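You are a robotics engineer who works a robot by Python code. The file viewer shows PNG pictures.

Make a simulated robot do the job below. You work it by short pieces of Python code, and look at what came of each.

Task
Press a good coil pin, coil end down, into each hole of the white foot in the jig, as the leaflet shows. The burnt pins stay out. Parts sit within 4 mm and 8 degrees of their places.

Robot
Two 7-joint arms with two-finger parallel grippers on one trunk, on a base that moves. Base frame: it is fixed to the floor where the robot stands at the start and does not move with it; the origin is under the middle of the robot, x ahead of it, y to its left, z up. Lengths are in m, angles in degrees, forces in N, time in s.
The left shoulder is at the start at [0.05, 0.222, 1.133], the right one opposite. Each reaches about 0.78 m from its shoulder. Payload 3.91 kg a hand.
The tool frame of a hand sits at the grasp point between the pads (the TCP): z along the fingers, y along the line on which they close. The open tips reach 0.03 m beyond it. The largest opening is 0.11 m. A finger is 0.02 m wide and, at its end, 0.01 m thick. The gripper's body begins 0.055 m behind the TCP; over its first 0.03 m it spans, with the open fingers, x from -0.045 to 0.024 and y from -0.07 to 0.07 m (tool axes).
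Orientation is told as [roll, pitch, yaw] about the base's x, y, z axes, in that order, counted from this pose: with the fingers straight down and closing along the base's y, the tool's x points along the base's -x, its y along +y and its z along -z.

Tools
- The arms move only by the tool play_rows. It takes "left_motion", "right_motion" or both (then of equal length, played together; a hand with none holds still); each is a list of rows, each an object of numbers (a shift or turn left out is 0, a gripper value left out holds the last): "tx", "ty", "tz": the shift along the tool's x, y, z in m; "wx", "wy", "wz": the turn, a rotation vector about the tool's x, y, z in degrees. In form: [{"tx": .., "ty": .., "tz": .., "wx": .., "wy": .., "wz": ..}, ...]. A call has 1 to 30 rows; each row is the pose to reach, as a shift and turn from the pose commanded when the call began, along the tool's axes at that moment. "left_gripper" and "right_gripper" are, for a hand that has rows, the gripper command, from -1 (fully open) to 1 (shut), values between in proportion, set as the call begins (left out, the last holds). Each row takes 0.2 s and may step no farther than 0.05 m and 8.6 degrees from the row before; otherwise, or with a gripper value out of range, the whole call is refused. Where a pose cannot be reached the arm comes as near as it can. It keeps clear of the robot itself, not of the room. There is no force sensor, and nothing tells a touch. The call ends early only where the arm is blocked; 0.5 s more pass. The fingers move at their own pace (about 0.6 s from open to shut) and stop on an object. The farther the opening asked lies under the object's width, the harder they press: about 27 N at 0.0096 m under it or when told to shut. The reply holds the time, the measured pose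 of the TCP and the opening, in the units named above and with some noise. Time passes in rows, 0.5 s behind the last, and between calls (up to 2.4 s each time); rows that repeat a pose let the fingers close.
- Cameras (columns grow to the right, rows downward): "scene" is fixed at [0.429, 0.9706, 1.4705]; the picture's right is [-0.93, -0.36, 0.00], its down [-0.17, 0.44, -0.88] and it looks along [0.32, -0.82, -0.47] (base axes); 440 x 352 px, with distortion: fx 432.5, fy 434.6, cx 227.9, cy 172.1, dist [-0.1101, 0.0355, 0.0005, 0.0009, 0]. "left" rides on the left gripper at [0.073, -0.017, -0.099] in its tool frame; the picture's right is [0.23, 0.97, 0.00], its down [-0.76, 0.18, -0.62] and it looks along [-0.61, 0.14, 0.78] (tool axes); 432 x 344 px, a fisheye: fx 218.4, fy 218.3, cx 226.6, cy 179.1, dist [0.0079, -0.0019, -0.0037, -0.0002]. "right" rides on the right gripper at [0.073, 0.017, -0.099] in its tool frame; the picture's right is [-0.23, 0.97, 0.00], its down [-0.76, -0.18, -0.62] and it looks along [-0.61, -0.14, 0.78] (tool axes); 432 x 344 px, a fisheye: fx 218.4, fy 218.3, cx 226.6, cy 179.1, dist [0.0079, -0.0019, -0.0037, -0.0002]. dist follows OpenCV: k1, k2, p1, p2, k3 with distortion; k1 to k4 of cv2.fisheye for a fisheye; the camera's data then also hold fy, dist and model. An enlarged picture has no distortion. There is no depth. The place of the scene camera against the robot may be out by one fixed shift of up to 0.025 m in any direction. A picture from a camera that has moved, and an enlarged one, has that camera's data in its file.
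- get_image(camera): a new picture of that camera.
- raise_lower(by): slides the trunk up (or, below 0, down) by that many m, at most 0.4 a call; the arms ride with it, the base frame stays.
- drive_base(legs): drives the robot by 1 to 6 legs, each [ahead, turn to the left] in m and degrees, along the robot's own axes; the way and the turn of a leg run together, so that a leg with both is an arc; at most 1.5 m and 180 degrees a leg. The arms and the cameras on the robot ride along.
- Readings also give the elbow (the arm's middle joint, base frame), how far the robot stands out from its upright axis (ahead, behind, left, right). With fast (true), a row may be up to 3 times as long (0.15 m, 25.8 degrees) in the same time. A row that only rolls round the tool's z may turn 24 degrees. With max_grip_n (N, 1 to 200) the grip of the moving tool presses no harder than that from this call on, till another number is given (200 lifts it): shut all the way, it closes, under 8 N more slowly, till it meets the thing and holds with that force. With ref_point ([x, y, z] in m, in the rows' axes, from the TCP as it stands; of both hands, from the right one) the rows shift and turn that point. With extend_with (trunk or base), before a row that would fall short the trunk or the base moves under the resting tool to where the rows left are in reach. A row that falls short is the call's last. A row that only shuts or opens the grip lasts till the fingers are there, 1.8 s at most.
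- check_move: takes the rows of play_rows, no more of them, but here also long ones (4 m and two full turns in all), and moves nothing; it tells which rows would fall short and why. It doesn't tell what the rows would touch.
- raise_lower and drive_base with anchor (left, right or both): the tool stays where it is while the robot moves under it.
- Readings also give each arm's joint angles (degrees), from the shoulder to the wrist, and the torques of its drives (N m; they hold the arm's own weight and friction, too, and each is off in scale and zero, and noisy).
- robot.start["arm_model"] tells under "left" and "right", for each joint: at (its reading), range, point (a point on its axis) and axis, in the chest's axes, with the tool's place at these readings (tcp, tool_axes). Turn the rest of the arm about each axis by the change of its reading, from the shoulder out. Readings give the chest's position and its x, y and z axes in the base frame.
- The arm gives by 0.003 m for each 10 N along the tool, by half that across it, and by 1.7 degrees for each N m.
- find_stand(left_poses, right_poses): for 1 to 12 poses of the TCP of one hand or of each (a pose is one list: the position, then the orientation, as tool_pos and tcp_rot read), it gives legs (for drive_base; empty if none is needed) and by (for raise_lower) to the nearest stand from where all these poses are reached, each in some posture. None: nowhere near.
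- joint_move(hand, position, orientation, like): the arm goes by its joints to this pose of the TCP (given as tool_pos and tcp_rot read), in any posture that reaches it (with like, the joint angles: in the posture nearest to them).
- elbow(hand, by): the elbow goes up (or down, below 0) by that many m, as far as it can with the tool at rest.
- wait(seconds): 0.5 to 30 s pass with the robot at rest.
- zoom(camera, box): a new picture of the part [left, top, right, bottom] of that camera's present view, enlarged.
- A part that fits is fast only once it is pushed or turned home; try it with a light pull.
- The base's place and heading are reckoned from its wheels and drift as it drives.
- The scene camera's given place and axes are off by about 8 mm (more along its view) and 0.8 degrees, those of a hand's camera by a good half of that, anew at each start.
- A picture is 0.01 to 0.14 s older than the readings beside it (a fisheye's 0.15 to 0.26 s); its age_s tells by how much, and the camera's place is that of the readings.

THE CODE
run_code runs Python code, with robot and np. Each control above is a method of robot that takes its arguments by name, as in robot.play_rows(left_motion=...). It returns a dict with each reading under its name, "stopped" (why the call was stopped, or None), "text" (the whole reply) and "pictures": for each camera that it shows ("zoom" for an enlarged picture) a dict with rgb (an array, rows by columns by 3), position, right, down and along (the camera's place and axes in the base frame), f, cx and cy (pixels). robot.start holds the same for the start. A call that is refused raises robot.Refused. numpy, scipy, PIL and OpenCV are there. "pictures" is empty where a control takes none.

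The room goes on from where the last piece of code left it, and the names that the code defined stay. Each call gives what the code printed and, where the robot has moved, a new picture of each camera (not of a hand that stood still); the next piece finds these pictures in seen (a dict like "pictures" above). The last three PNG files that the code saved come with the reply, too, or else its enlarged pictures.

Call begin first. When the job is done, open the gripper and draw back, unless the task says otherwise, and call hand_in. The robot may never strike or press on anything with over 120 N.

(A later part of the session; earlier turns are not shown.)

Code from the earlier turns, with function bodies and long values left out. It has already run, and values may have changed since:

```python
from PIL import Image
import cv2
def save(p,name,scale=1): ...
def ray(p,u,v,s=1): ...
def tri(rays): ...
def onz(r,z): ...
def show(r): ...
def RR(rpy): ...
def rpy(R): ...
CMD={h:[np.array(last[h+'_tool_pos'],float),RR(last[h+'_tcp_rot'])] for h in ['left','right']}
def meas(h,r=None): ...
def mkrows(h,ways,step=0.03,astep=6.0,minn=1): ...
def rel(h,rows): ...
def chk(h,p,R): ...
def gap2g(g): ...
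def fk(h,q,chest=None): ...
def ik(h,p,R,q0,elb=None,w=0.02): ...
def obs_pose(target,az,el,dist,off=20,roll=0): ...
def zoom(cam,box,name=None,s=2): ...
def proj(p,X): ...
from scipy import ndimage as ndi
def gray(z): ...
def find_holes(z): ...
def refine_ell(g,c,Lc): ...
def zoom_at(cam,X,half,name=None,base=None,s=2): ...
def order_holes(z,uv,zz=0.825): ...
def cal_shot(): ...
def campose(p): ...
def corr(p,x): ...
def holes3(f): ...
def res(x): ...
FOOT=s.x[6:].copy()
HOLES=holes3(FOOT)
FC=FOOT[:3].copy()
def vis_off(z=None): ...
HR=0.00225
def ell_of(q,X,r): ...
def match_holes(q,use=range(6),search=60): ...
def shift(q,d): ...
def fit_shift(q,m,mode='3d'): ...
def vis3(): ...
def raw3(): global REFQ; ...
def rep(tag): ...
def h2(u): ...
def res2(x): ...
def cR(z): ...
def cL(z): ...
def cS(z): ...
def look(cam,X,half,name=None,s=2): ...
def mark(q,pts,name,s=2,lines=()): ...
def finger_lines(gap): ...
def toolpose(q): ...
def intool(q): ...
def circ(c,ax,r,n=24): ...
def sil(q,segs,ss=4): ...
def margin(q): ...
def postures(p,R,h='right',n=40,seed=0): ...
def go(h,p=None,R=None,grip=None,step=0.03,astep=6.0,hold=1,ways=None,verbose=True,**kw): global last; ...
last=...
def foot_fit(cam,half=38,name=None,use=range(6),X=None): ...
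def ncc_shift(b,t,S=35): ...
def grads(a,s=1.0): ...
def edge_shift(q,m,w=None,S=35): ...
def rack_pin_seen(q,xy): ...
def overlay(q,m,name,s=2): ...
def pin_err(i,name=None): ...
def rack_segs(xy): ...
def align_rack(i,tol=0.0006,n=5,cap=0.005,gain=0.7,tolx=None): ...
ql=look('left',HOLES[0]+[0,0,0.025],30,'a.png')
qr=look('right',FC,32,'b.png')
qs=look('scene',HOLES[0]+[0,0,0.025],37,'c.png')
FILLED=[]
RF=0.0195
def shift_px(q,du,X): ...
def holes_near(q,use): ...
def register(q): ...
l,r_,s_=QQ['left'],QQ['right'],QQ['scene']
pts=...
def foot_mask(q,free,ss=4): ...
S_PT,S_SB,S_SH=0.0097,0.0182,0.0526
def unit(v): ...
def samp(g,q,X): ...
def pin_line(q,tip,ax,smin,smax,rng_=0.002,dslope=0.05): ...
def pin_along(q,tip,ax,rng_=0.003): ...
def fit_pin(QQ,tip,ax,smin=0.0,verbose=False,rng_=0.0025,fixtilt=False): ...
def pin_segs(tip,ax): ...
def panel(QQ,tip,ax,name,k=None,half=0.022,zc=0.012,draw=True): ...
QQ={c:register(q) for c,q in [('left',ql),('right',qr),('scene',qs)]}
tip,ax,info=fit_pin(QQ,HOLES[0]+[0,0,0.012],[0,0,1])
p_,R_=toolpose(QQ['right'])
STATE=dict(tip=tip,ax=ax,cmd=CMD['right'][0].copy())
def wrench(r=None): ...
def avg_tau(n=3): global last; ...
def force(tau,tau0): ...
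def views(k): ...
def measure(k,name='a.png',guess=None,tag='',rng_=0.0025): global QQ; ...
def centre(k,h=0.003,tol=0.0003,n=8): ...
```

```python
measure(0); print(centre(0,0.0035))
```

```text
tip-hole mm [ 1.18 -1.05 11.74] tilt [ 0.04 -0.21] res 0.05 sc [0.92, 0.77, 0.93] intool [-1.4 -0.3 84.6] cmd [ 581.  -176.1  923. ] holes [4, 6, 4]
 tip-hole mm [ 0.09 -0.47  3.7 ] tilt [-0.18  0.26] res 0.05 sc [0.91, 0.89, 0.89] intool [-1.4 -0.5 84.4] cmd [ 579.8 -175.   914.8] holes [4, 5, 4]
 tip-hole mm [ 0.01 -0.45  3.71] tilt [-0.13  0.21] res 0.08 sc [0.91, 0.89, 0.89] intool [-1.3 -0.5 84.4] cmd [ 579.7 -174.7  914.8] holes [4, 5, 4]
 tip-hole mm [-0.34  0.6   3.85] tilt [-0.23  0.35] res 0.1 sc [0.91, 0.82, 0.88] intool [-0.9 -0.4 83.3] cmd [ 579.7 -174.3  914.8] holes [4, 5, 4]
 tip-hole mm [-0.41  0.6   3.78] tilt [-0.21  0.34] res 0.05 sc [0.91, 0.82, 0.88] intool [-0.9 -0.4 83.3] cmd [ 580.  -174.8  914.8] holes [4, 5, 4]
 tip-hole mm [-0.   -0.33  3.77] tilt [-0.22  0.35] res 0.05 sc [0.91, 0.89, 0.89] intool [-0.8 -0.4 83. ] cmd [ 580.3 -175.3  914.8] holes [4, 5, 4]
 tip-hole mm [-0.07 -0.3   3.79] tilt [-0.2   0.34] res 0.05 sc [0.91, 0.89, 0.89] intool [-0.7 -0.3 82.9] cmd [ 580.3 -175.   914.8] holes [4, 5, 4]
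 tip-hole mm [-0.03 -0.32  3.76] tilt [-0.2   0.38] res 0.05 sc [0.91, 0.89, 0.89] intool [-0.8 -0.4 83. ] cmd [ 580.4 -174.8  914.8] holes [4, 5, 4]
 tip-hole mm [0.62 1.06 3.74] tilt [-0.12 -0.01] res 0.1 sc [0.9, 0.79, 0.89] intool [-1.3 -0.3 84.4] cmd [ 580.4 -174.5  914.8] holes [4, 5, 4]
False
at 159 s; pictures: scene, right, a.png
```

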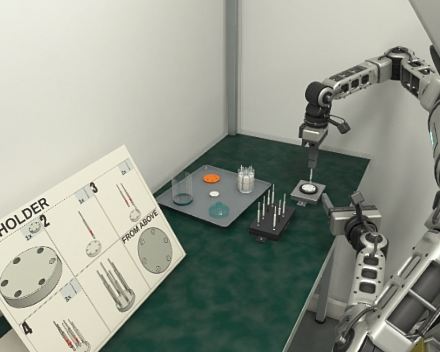

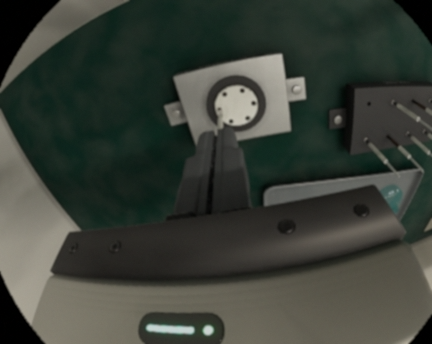

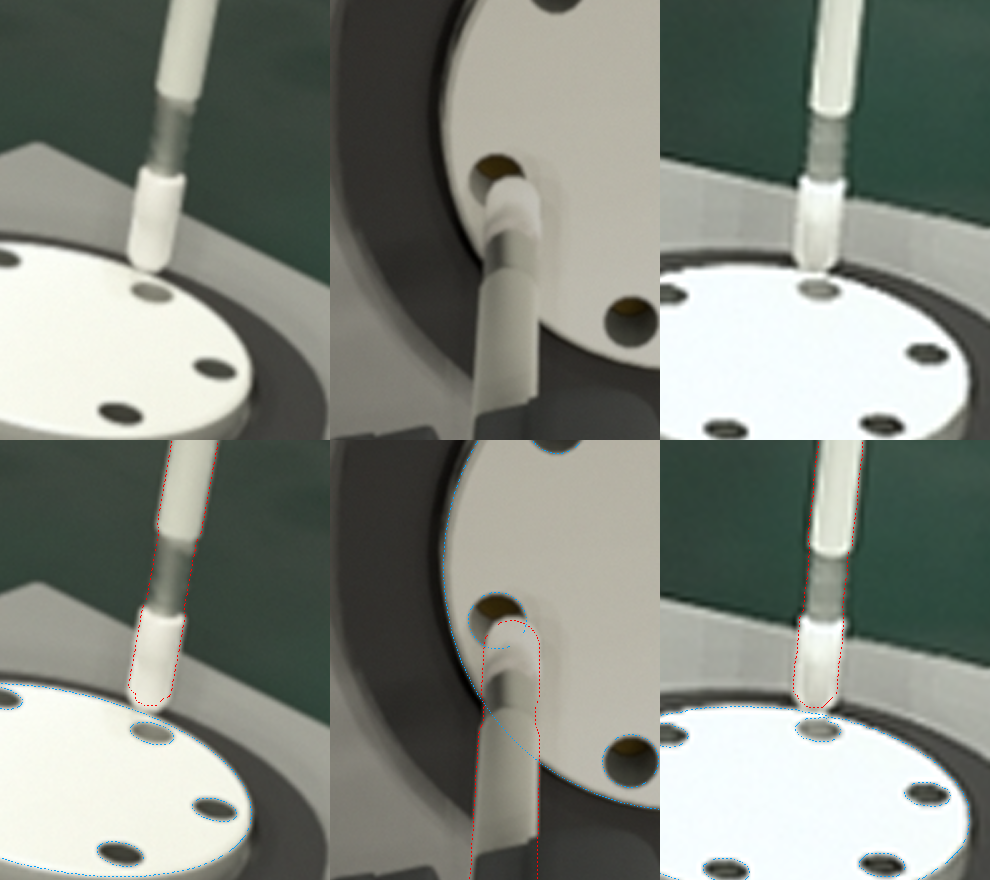

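```python
go('right',[0.57996,-0.1750,0.9124],verbose=False,hold=2,step=0.001); e=measure(0)
tau0=avg_tau(4); print(tau0)
if np.linalg.norm(e[:2])<0.0007:
    go('right',CMD['right'][0]+[-0.3*e[0],-0.3*e[1],-0.0025],verbose=False,hold=2,step=0.0007); e=measure(0,'b.png'); print('F',force(avg_tau(),tau0))
```

```text
tip-hole mm [-0.11 -0.25  1.68] tilt [-0.24  0.53] res 0.3 sc [0.91, 0.87, 0.88] intool [-0.9 -0.5 83.3] cmd [ 580.  -175.   912.4] holes [4, 5, 4]
[ 8.64   -2.6125  5.565  -0.28    0.075   0.0425 -0.045 ]
 tip-hole mm [ 0.02 -0.4   0.11] tilt [-0.36  0.85] res 0.03 sc [0.9, 0.84, 0.89] intool [-1.  -0.7 83.6] cmd [ 580.  -174.9  909.9] holes [4, 5, 4]
F [-0.2893  0.2189 -1.723 ]
at 164 s; pictures: scene, right, left, a.png, b.png
```

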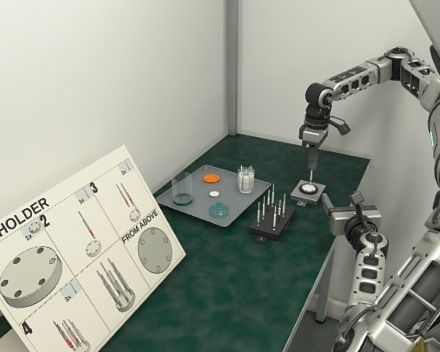

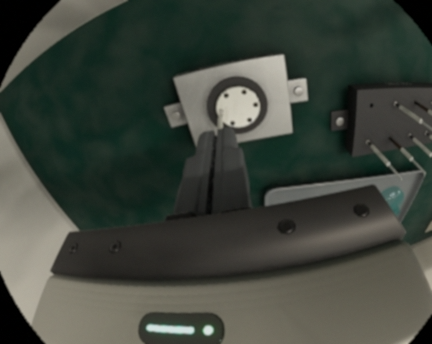

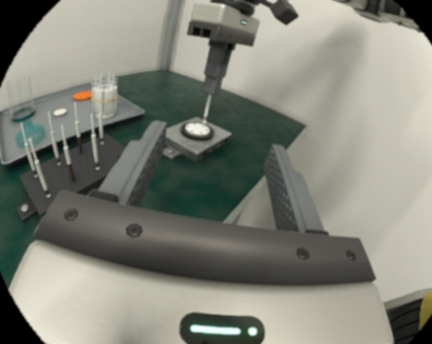

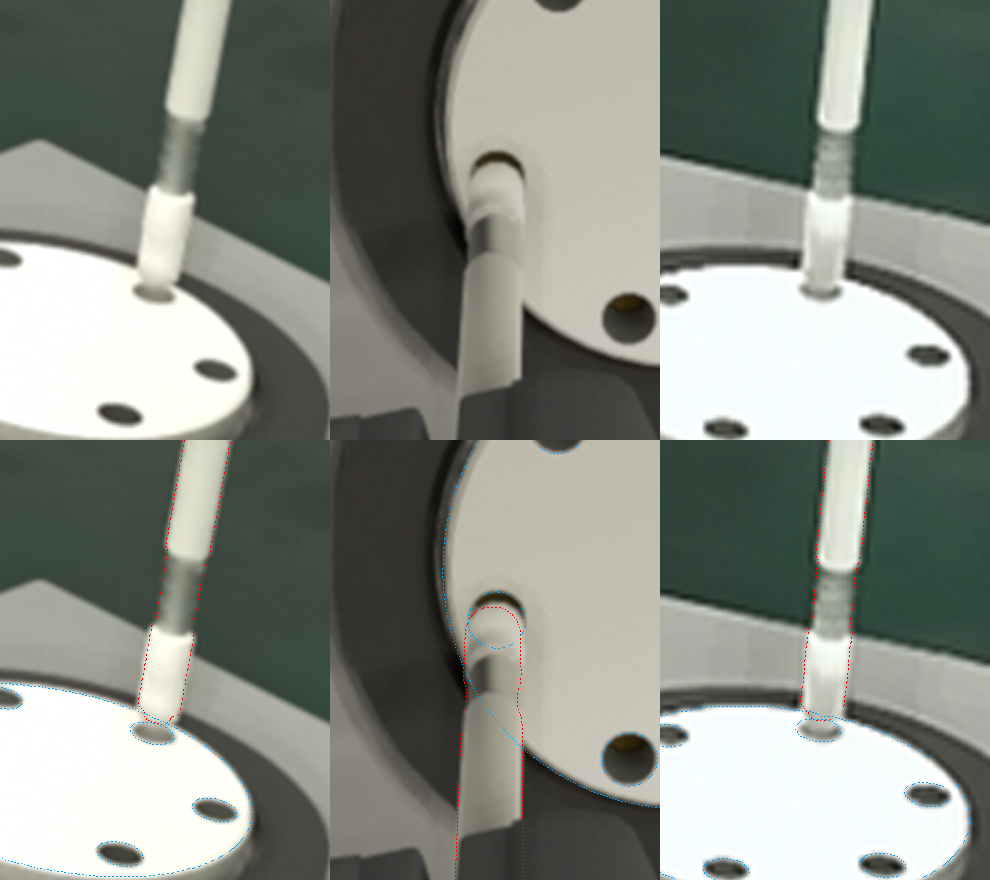

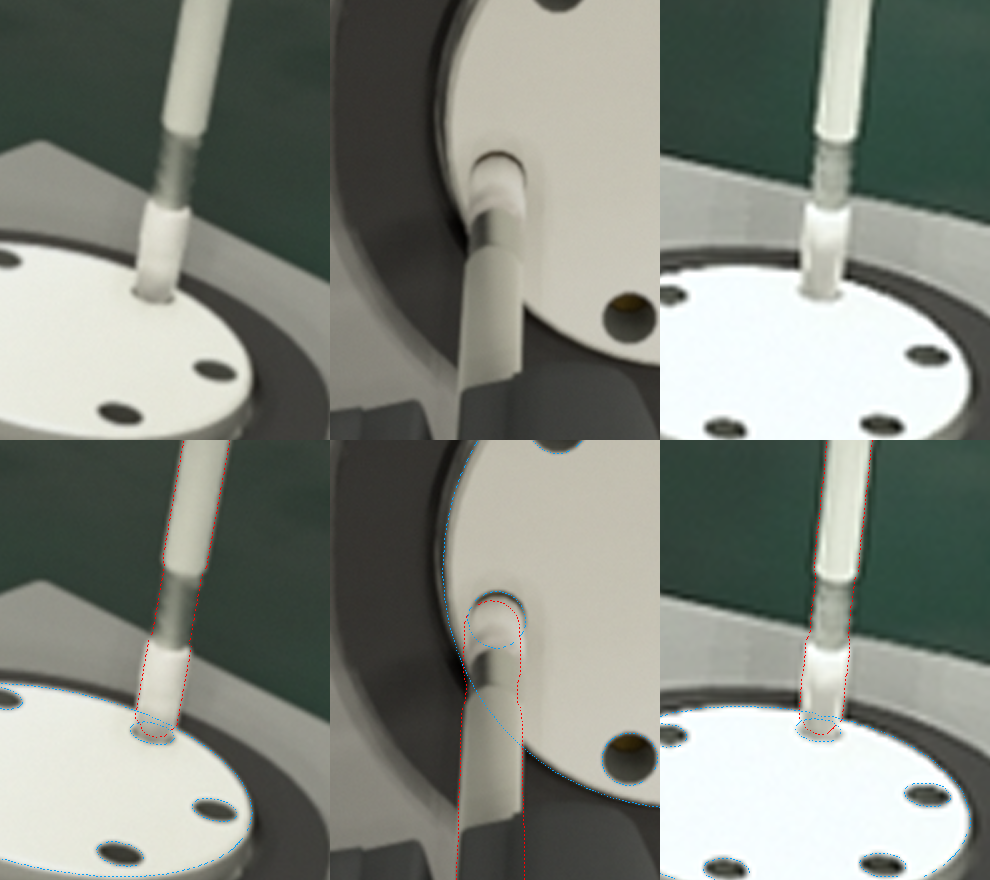

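```python
for i in range(3):
    go('right',CMD['right'][0]+[0,0,-0.0015],verbose=False,hold=2,step=0.0008)
    e=measure(0,'abc'[i]+'.png',guess=STATE['tip']+[0,0,-0.0008]); F=force(avg_tau(),tau0); print('   F',F.round(1),meas('right')[0],last['right_finger_gap'])
    if -F[2]>12: break
```

```text
tip-hole mm [ 0.09 -0.34 -0.48] tilt [-0.36  0.82] res 0.05 sc [0.91, 0.83, 0.89] intool [-0.9 -0.7 83.3] cmd [ 580.  -174.9  908.4] holes [4, 5, 4]
   F [ 0.3  0.8 -3.6] [ 0.5815 -0.1752  0.9116] 0.0007
 tip-hole mm [ 0.28 -0.41 -1.66] tilt [-0.43  1.07] res 0.05 sc [0.91, 0.82, 0.89] intool [-0.9 -0.8 83.3] cmd [ 580.  -174.9  906.9] holes [4, 5, 4]
   F [ 0.3  0.9 -4.4] [ 0.5808 -0.1763  0.9103] 0.0007
 tip-hole mm [ 0.45 -0.55 -3.37] tilt [-0.5   1.19] res 0.2 sc [0.91, 0.78, 0.87] intool [-1.  -0.9 83.3] cmd [ 580.  -174.9  905.4] holes [4, 5, 4]
   F [ 0.5  0.8 -4.6] [ 0.5824 -0.1763  0.9074] 0.0007
at 169 s; pictures: scene, right, left, a.png, b.png, c.png
```

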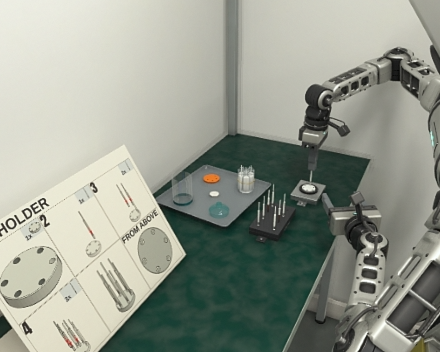

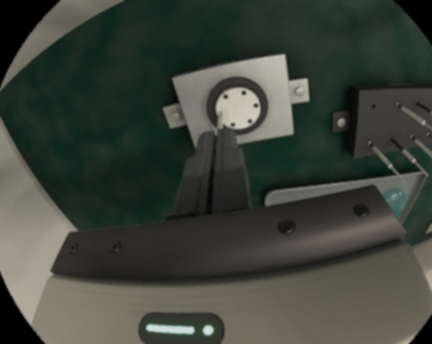

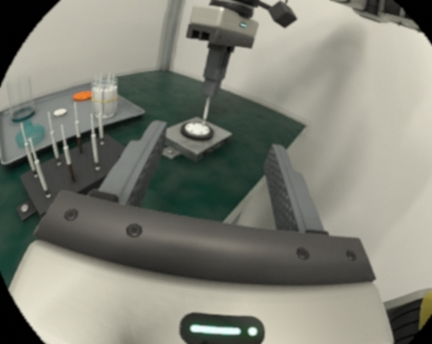

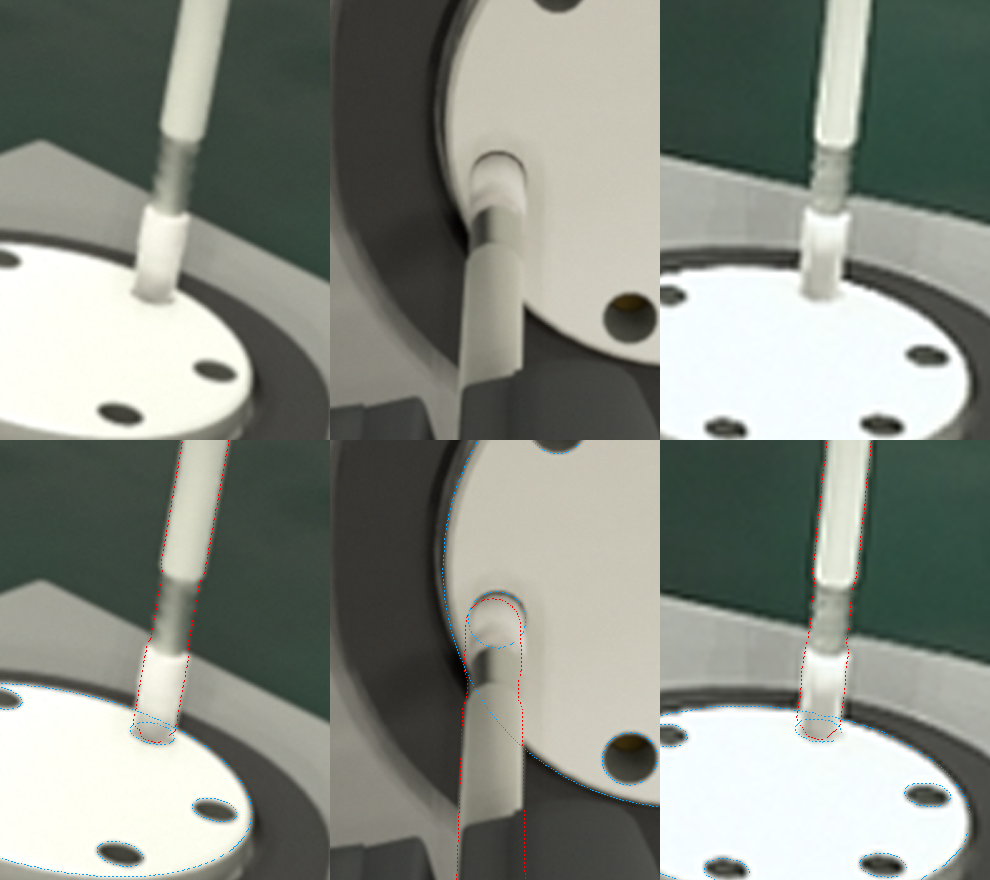

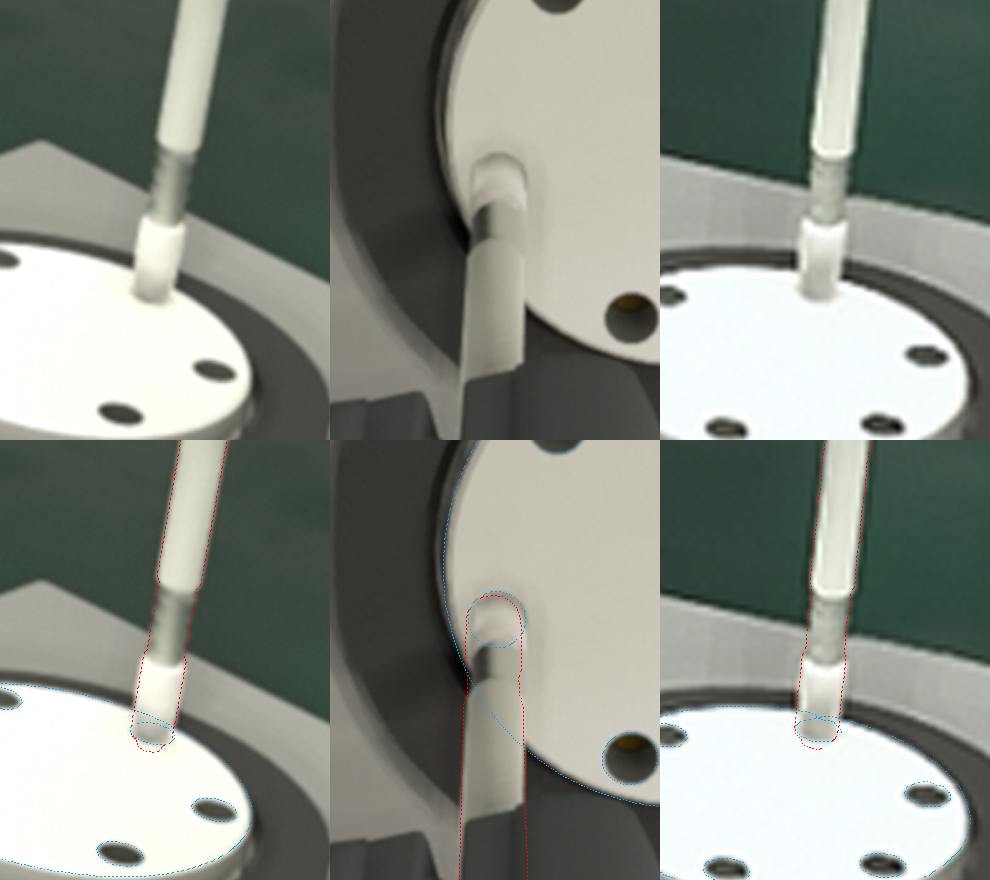

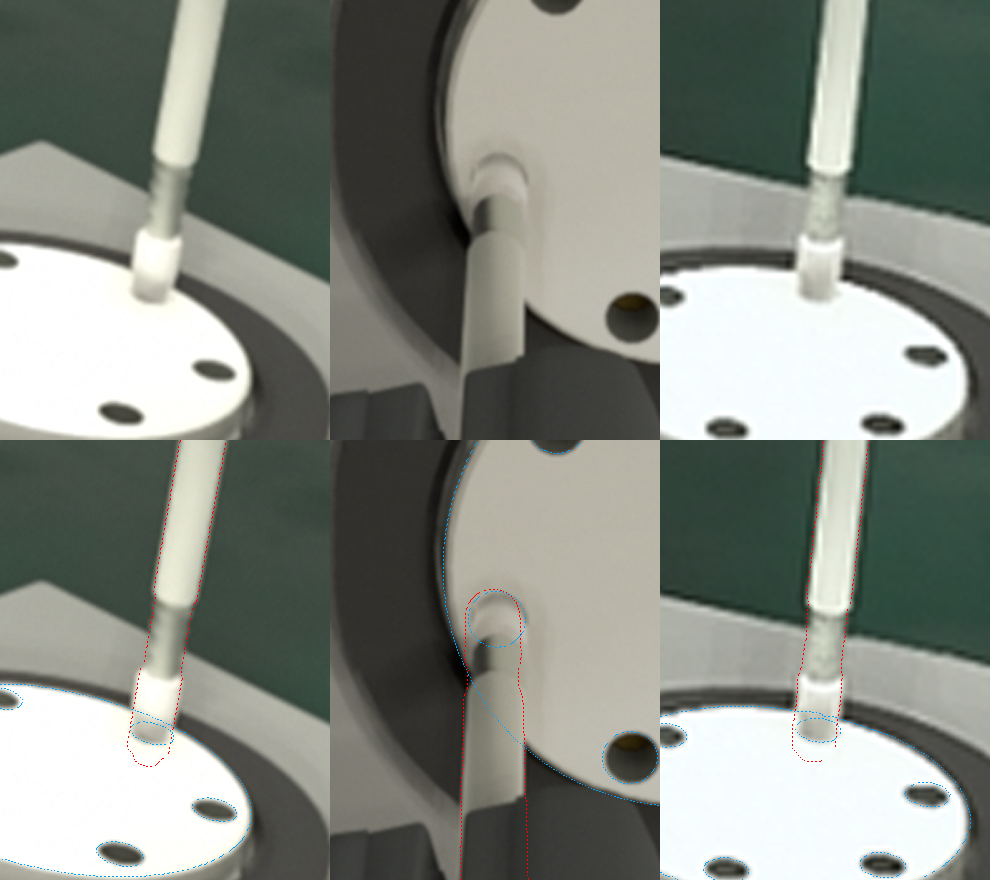

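```python
for i in range(4):
    z_old=STATE['tip'][2]
    go('right',CMD['right'][0]+[0,0,-0.0015],verbose=False,hold=2,step=0.0008)
    e=measure(0,'a.png',guess=STATE['tip']+[0,0,-0.0008]); F=force(avg_tau(),tau0); print('   F',F.round(1),meas('right')[0],last['right_finger_gap'])
    if -F[2]>12: break
save(QQ['left'],'b.png',2); save(QQ['right'],'c.png',2)
```

```text
tip-hole mm [ 0.43 -0.19 -4.29] tilt [-0.41  0.6 ] res 0.05 sc [0.91, 0.75, 0.88] intool [-0.8 -0.6 83.5] cmd [ 580.  -174.9  903.9] holes [4, 4, 4]
   F [-1.2 -0.4 -4.1] [ 0.5819 -0.1766  0.9076] 0.0007
 tip-hole mm [ 0.12  0.48 -5.68] tilt [ 0.02 -0.52] res 0.2 sc [0.91, 0.73, 0.86] intool [-0.1  0.2 82.2] cmd [ 580.  -174.9  902.4] holes [4, 4, 4]
   F [-1.7 -0.7 -4.8] [ 0.5811 -0.1757  0.9065] 0.0007
 tip-hole mm [ 0.12  0.38 -6.  ] tilt [ 0.11 -0.18] res 0.15 sc [0.9, 0.73, 0.86] intool [-0.  -0.  82.1] cmd [ 580.  -174.9  900.9] holes [4, 4, 5]
   F [-1.1 -0.1 -7.7] [ 0.5812 -0.1755  0.9062] 0.0007
 tip-hole mm [ 0.16  0.26 -6.05] tilt [-0.02  0.  ] res 0.2 sc [0.9, 0.73, 0.87] intool [-0.1 -0.1 82.1] cmd [ 580.  -174.9  899.4] holes [4, 4, 5]
   F [-0.5  0.1 -9.7] [ 0.5811 -0.1754  0.9061] 0.0007
at 177 s; pictures: scene, left, a.png, b.png, c.png
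```

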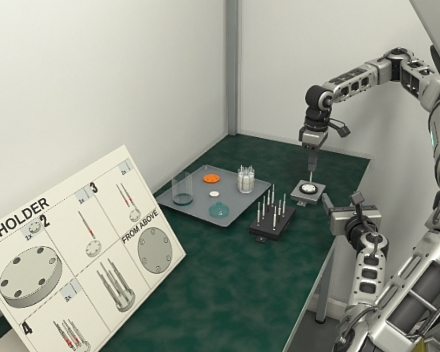

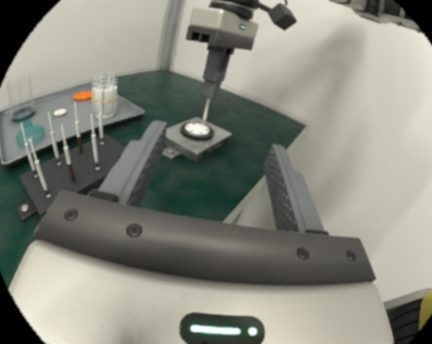

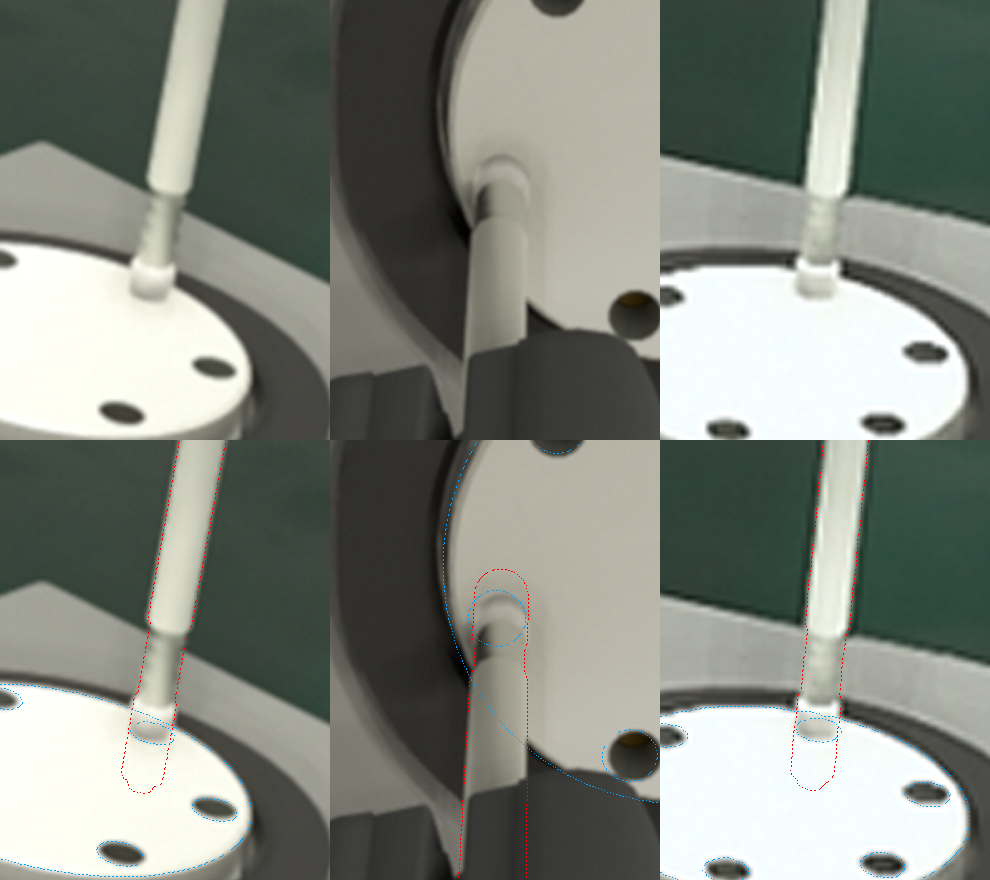

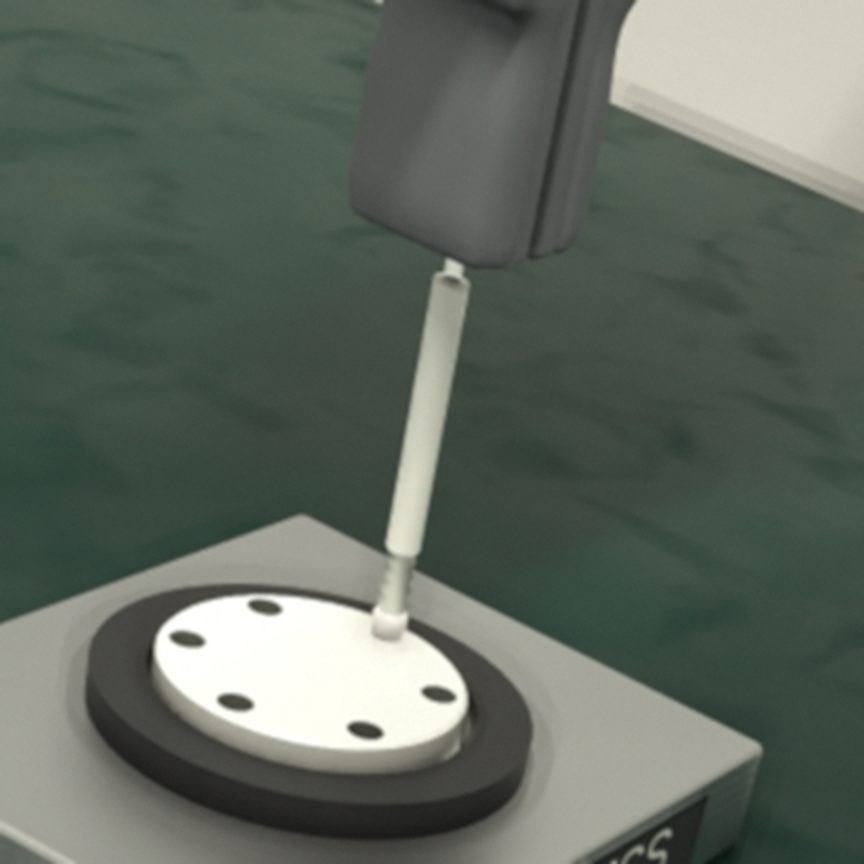

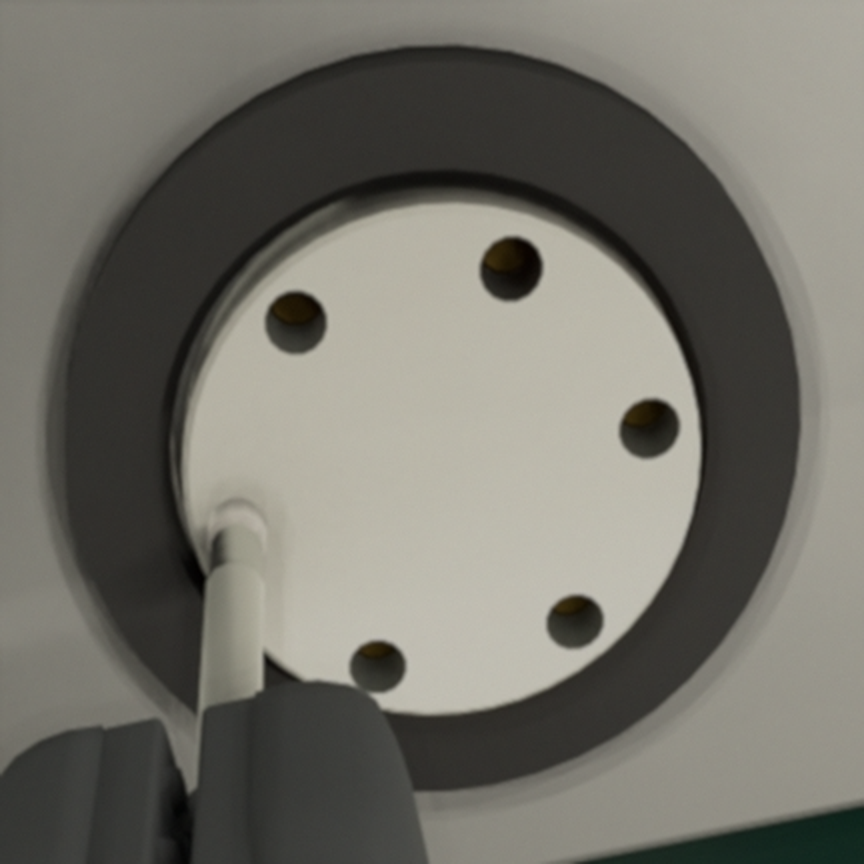

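```python
for i in range(2):
    go('right',CMD['right'][0]+[0,0,-0.0015],verbose=False,hold=2,step=0.0008)
    e=measure(0,'a.png',guess=STATE['tip']); F=force(avg_tau(),tau0); print('   F',F.round(1),meas('right')[0],last['right_finger_gap'])
    if -F[2]>16: break
go('right',[*CMD['right'][0][:2],0.9040],verbose=False,hold=2,step=0.0012)
e=measure(0,'a.png',guess=STATE['tip']); F=force(avg_tau(),tau0); print('   F',F.round(1),meas('right')[0],last['right_finger_gap'])
save(QQ['left'],'b.png',2)
```

```text
tip-hole mm [ 0.11  0.41 -6.08] tilt [-0.09 -0.03] res 0.2 sc [0.9, 0.75, 0.87] intool [ 0.2 -0.1 81.4] cmd [ 580.  -174.9  897.9] holes [4, 4, 6]
   F [  0.7   1.2 -14.1] [ 0.5814 -0.1758  0.9051] 0.0007
 tip-hole mm [ 0.06  0.52 -6.07] tilt [ 0.25 -0.16] res 0.2 sc [0.9, 0.75, 0.86] intool [ 0.7 -0.1 81. ] cmd [ 580.  -174.9  896.4] holes [4, 4, 6]
   F [  0.5   1.6 -16.3] [ 0.5819 -0.1756  0.9047] 0.0007
 tip-hole mm [ 0.16  0.21 -6.14] tilt [ 0.45 -0.42] res 0.2 sc [0.9, 0.78, 0.86] intool [ 0.1 -0.  83.1] cmd [ 580.  -174.9  904. ] holes [4, 4, 4]
   F [-3.8 -1.1 -1.4] [ 0.5815 -0.1762  0.905 ] 0.0007
at 184 s; pictures: scene, left, a.png, b.png
```

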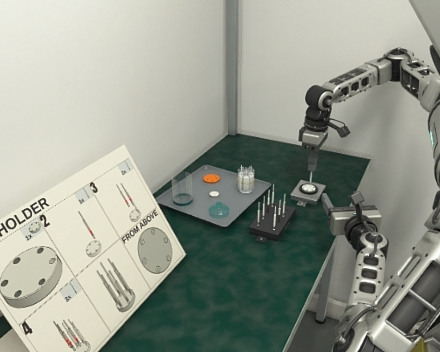

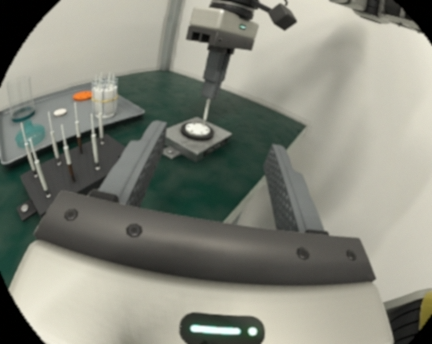

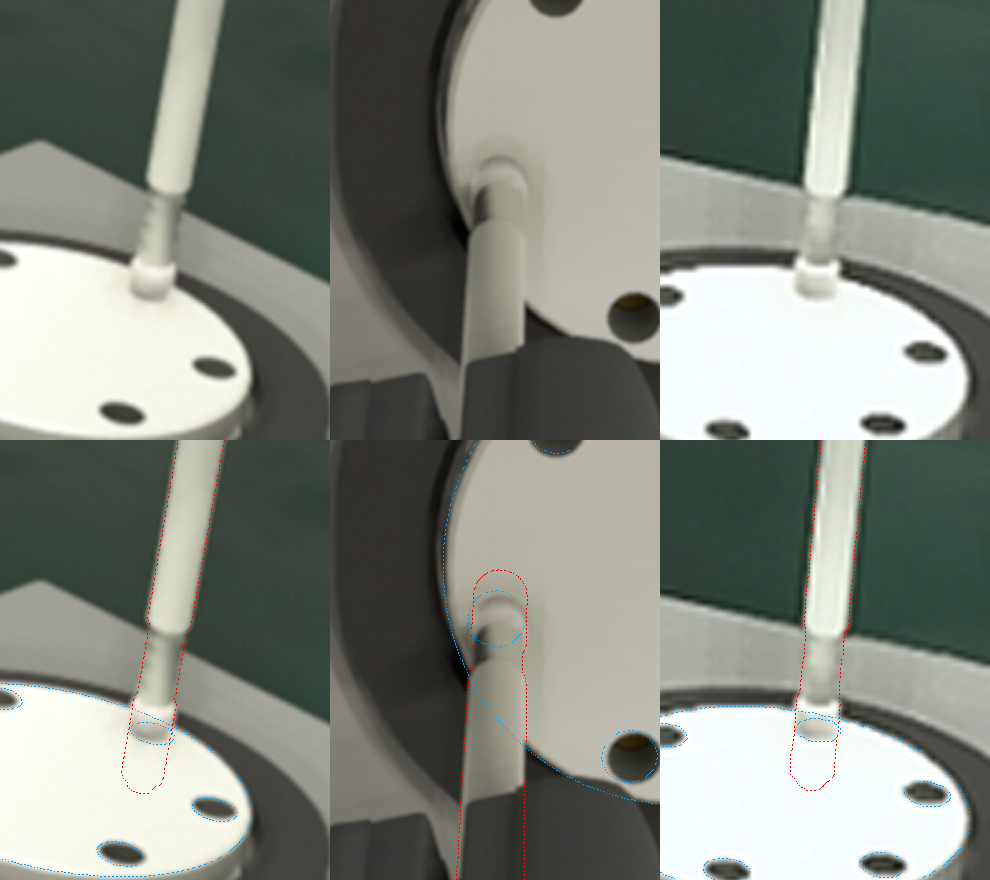

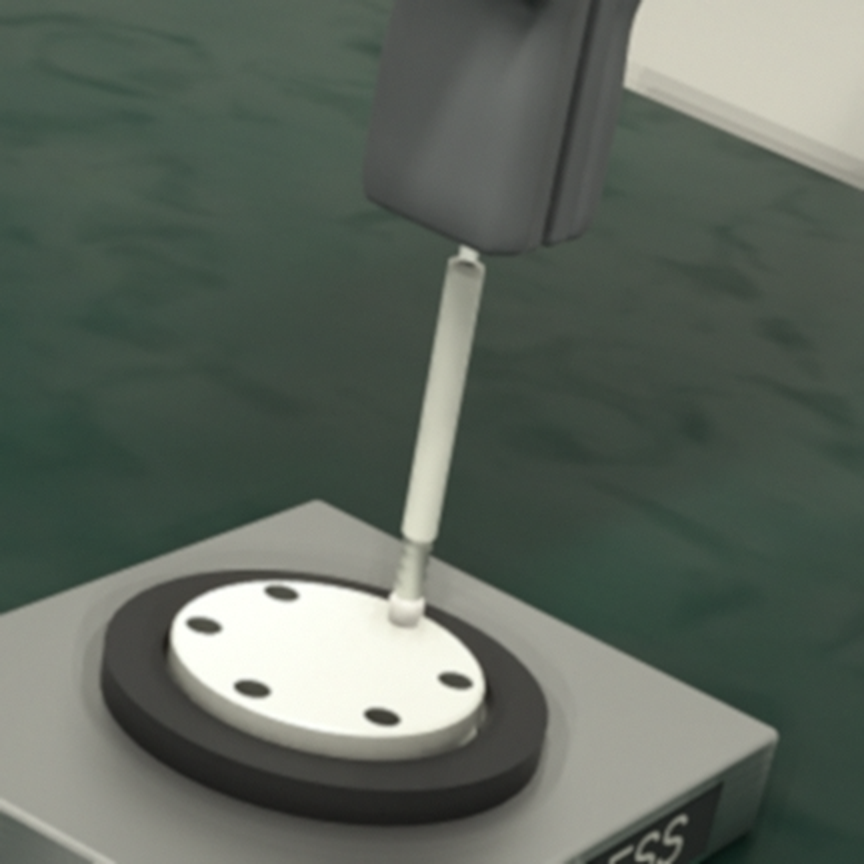

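```python
def foot_rise():
    q0=look('scene',FC,37); q=register(q0); return ((q0['position']-q['position'])@q0['down'])/q0['down'][2]*1000
print('foot rise',foot_rise())
go('right',[*CMD['right'][0][:2],0.9068],verbose=False,hold=2,step=0.001)
e=measure(0,'a.png',guess=STATE['tip']); F=force(avg_tau(),tau0); print('   F',F.round(1),meas('right')[0],'foot rise',foot_rise())
save(QQ['left'],'b.png',2)
go('right',[*CMD['right'][0][:2],0.9025],verbose=False,hold=2,step=0.001)
e=measure(0,None,guess=STATE['tip']); F=force(avg_tau(),tau0); print('   F',F.round(1),meas('right')[0],'foot rise',foot_rise())
save(QQ['left'],'c.png',2)
```

```text
foot rise -0.2985534135902388
 tip-hole mm [-0.5  -0.25 -5.81] tilt [ 0.42 -0.2 ] res 0.1 sc [0.93, 0.73, 0.89] intool [-1.1 -0.5 85.2] cmd [ 580.  -174.9  906.8] holes [4, 4, 4]
   F [-0.4 -0.1  1. ] [ 0.5802 -0.177   0.9074] foot rise 1.5729784614971487
 tip-hole mm [-0.83  0.27 -5.86] tilt [ 0.65 -0.4 ] res 0.15 sc [0.91, 0.75, 0.87] intool [ 0.1 -0.  82.7] cmd [ 580.  -174.9  902.5] holes [4, 4, 4]
   F [ 0.2  0.7 -4.1] [ 0.5801 -0.1767  0.9055] foot rise -0.2683138288905679
at 188 s; pictures: scene, left, a.png, b.png, c.png
```

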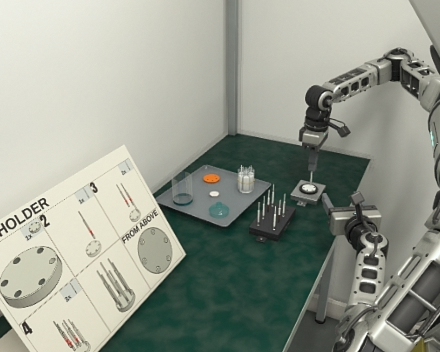

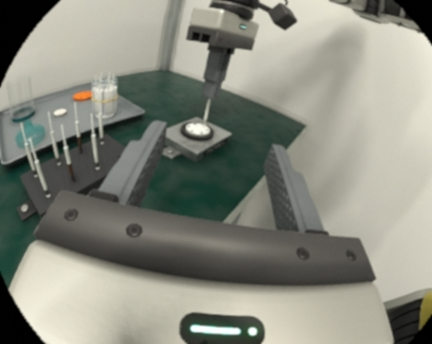

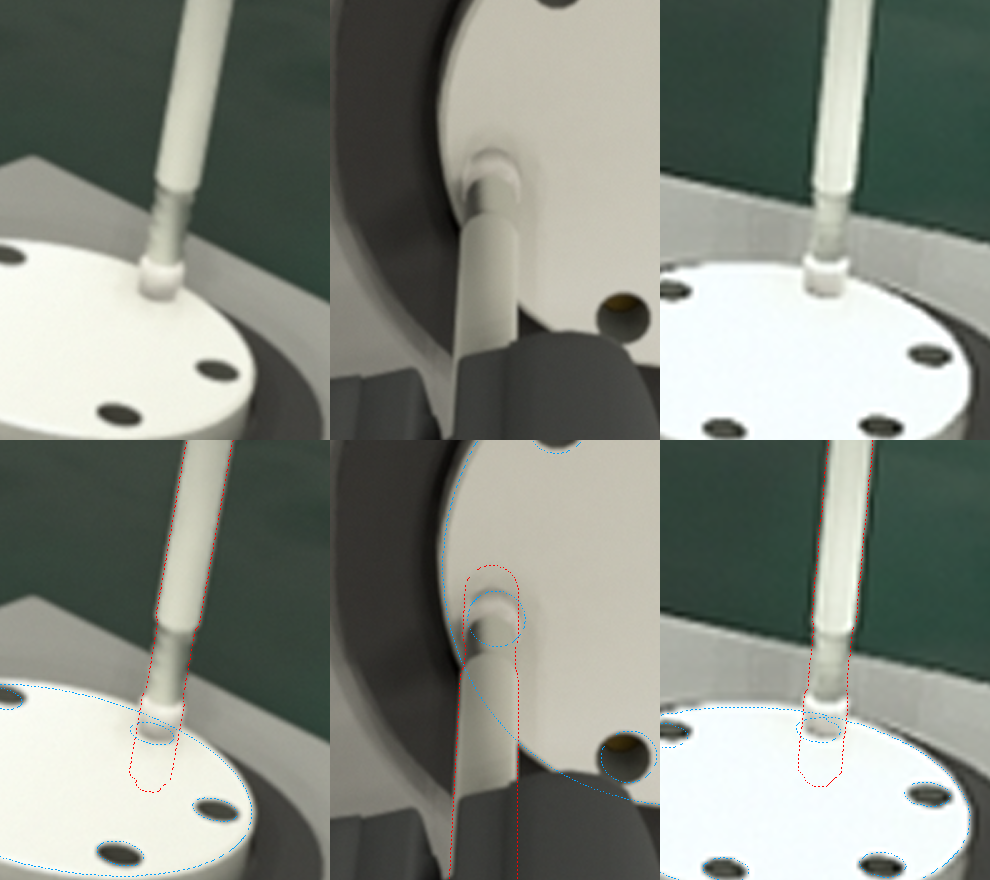

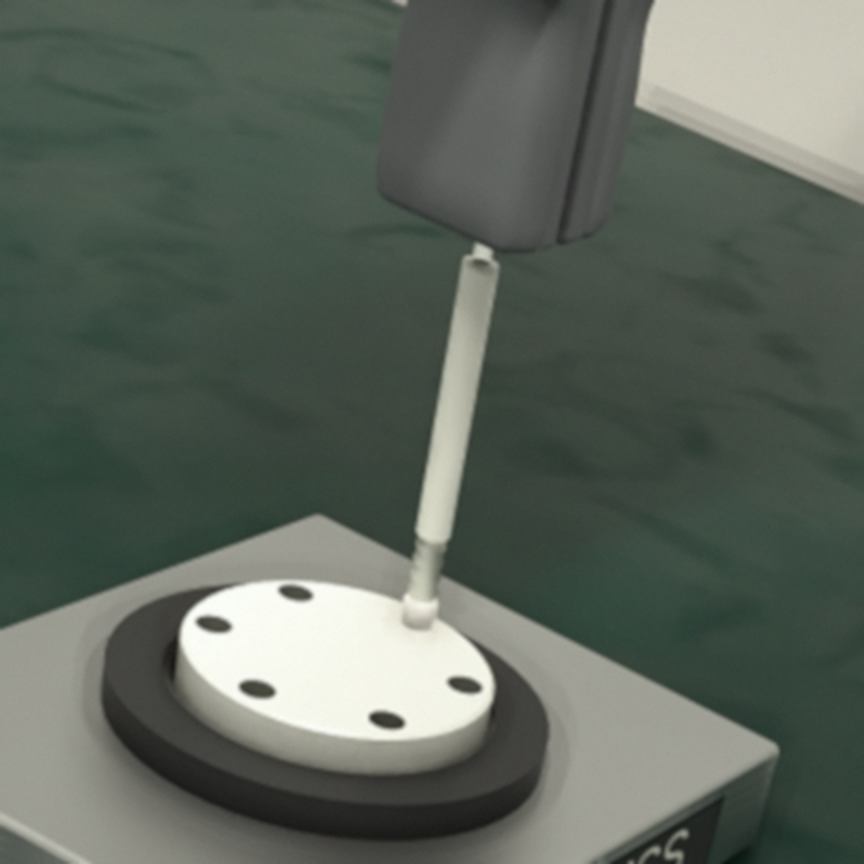

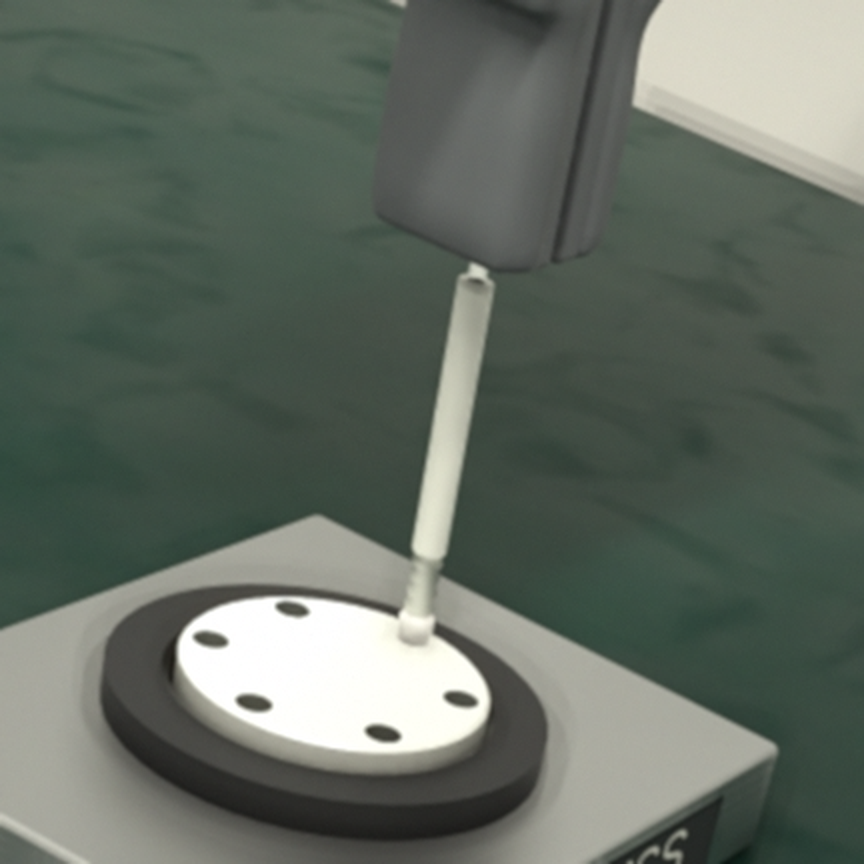

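```python
def release(gap=0.009):
    go('right',grip=gap2g(gap),hold=4,verbose=False)
    go('right',CMD['right'][0]+[0,0,0.032],step=0.005,hold=1)
def holes_wide(q,use):
    g=ndi.gaussian_filter(np.asarray(q['rgb']).astype(float).min(2),0.7); out={}
    a=np.linspace(0,2*np.pi,32,endpoint=False)
    for k in use:
        u,Lc=ell_of(q,HOLES[k],HR); D=Lc@np.stack([np.cos(a),np.sin(a)]); smp=lambda c,f:ndi.map_coordinates(g,[c[1]+f*D[1],c[0]+f*D[0]],order=1,mode='nearest')
        cand=[u+Lc@np.array([i,j]) for i in np.arange(-1.2,1.21,0.15) for j in np.arange(-1.2,1.21,0.15)]
        c=max(cand,key=lambda c:np.percentile(smp(c,1.25)-smp(c,0.75),15))
        try: c=refine_ell(g,c,Lc)
        except Exception: continue
        vo,vi=smp(c,1.35),smp(c,0.65)
        if (vo-vi).min()>18 and vo.min()>0.7*np.median(vo): out[k]=c
    return out
def rim_reg(q):
    m=foot_mask(q,[]); du,sc_=edge_shift(q,m,S=45); return shift_px(q,du,FC),sc_
def update_foot(verbose=True):
    global FOOT,HOLES,FC
    free=[k for k in range(6) if k not in FILLED]; ya=[];wa=[]
    for cam,half,w in [('right',34,2.0),('left',30,1.0),('scene',37,0.4)]:
        q0=look(cam,FC,half); q,sc_=rim_reg(q0); m=holes_wide(q,free)
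        if not m: continue
        P=np.array([onz(ray(q,*m[k]),FC[2])-FC for k in m])[:,:2]; H=(HOLES[list(m)]-FC)[:,:2]
        if len(m)>=3: P=P-P.mean(0); H=H-H.mean(0)
        a=np.arctan2((H[:,0]*P[:,1]-H[:,1]*P[:,0]).sum(),(H*P).sum()); ya.append(a); wa.append(w*len(m))
        if verbose: print('  ',cam,list(m),'dyaw',np.degrees(a).round(2),'rim score',round(sc_,2))
    if ya: FOOT[3]+=np.average(ya,weights=wa); HOLES=holes3(FOOT)
    q0=look('scene',FC,37); q=register(q0); c=onz(ray(q0,*proj(q,FC)),FC[2])
    FOOT[:2]=c[:2]; FC=FOOT[:3].copy(); HOLES=holes3(FOOT); print('  foot',FC,'yaw',np.degrees(FOOT[3]).round(2))
go('right',[*CMD['right'][0][:2],0.9037],verbose=False,hold=2,step=0.001)
release(); FILLED.append(0)
go('right',[FC[0]-0.015,FC[1],0.95],hold=2)
update_foot()
QQ=views(0); print([q['reg'] for q in QQ.values()])
tip,ax,info=fit_pin(QQ,HOLES[0]+[0,0,-0.006],[0,0,1],smin=0.008); print((tip-HOLES[0])*1000,np.degrees(ax[:2]),info)
panel(QQ,tip,ax,'a.png',0,half=0.035); look('left',FC+[0,0,0.03],35,'b.png')
```

```text
right pos [ 0.5794 -0.1767  0.9352] err mm [-0.6 -1.8 -0.5] rot [0.2, -0.2, -5.7] gap 0.0096 elbow [0.3794, -0.3807, 1.1675] q [107.3, 66.7, -111.8, 117.7, -86.7, 81.4, -124.7] t 192.3
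right pos [ 0.5674 -0.1636  0.9502] err mm [ 0.8 -2.   0.2] rot [0.2, -0.2, -5.7] gap 0.0096 elbow [0.379, -0.3795, 1.1751] q [111.0, 66.5, -112.8, 121.4, -84.8, 82.5, -121.2] t 193.0
   right [1, 2, 3, 4, 5] dyaw -1.29 rim score 0.91
   left [1, 2, 3, 4, 5] dyaw -1.29 rim score 0.8
   scene [1, 2, 3, 4, 5] dyaw -1.68 rim score 0.8
  foot [ 0.5812 -0.1614  0.8289] yaw -7.22
[([2, 3, 4, 5], array([ 0.06, -0.22]), np.float64(0.19), np.float64(0.86)), ([1, 2, 3, 4, 5], array([-0.13,  0.51]), np.float64(0.27), np.float64(0.92)), ([2, 3, 4, 5], array([-0.07, -0.11]), np.float64(0.19), np.float64(0.86))]
[-0.2814  0.2028 -6.001 ] [ 0.6566 -0.1971] {'left': [np.float64(-0.0), np.float64(0.0), np.float64(0.93), np.float64(-0.1), 92], 'right': [np.float64(-0.0), np.float64(0.0), np.float64(0.8)], 'scene': [np.float64(-0.05), np.float64(0.0), np.float64(0.9), np.float64(0.2), 98]}
at 193 s; pictures: scene, right, left, a.png, b.png
```

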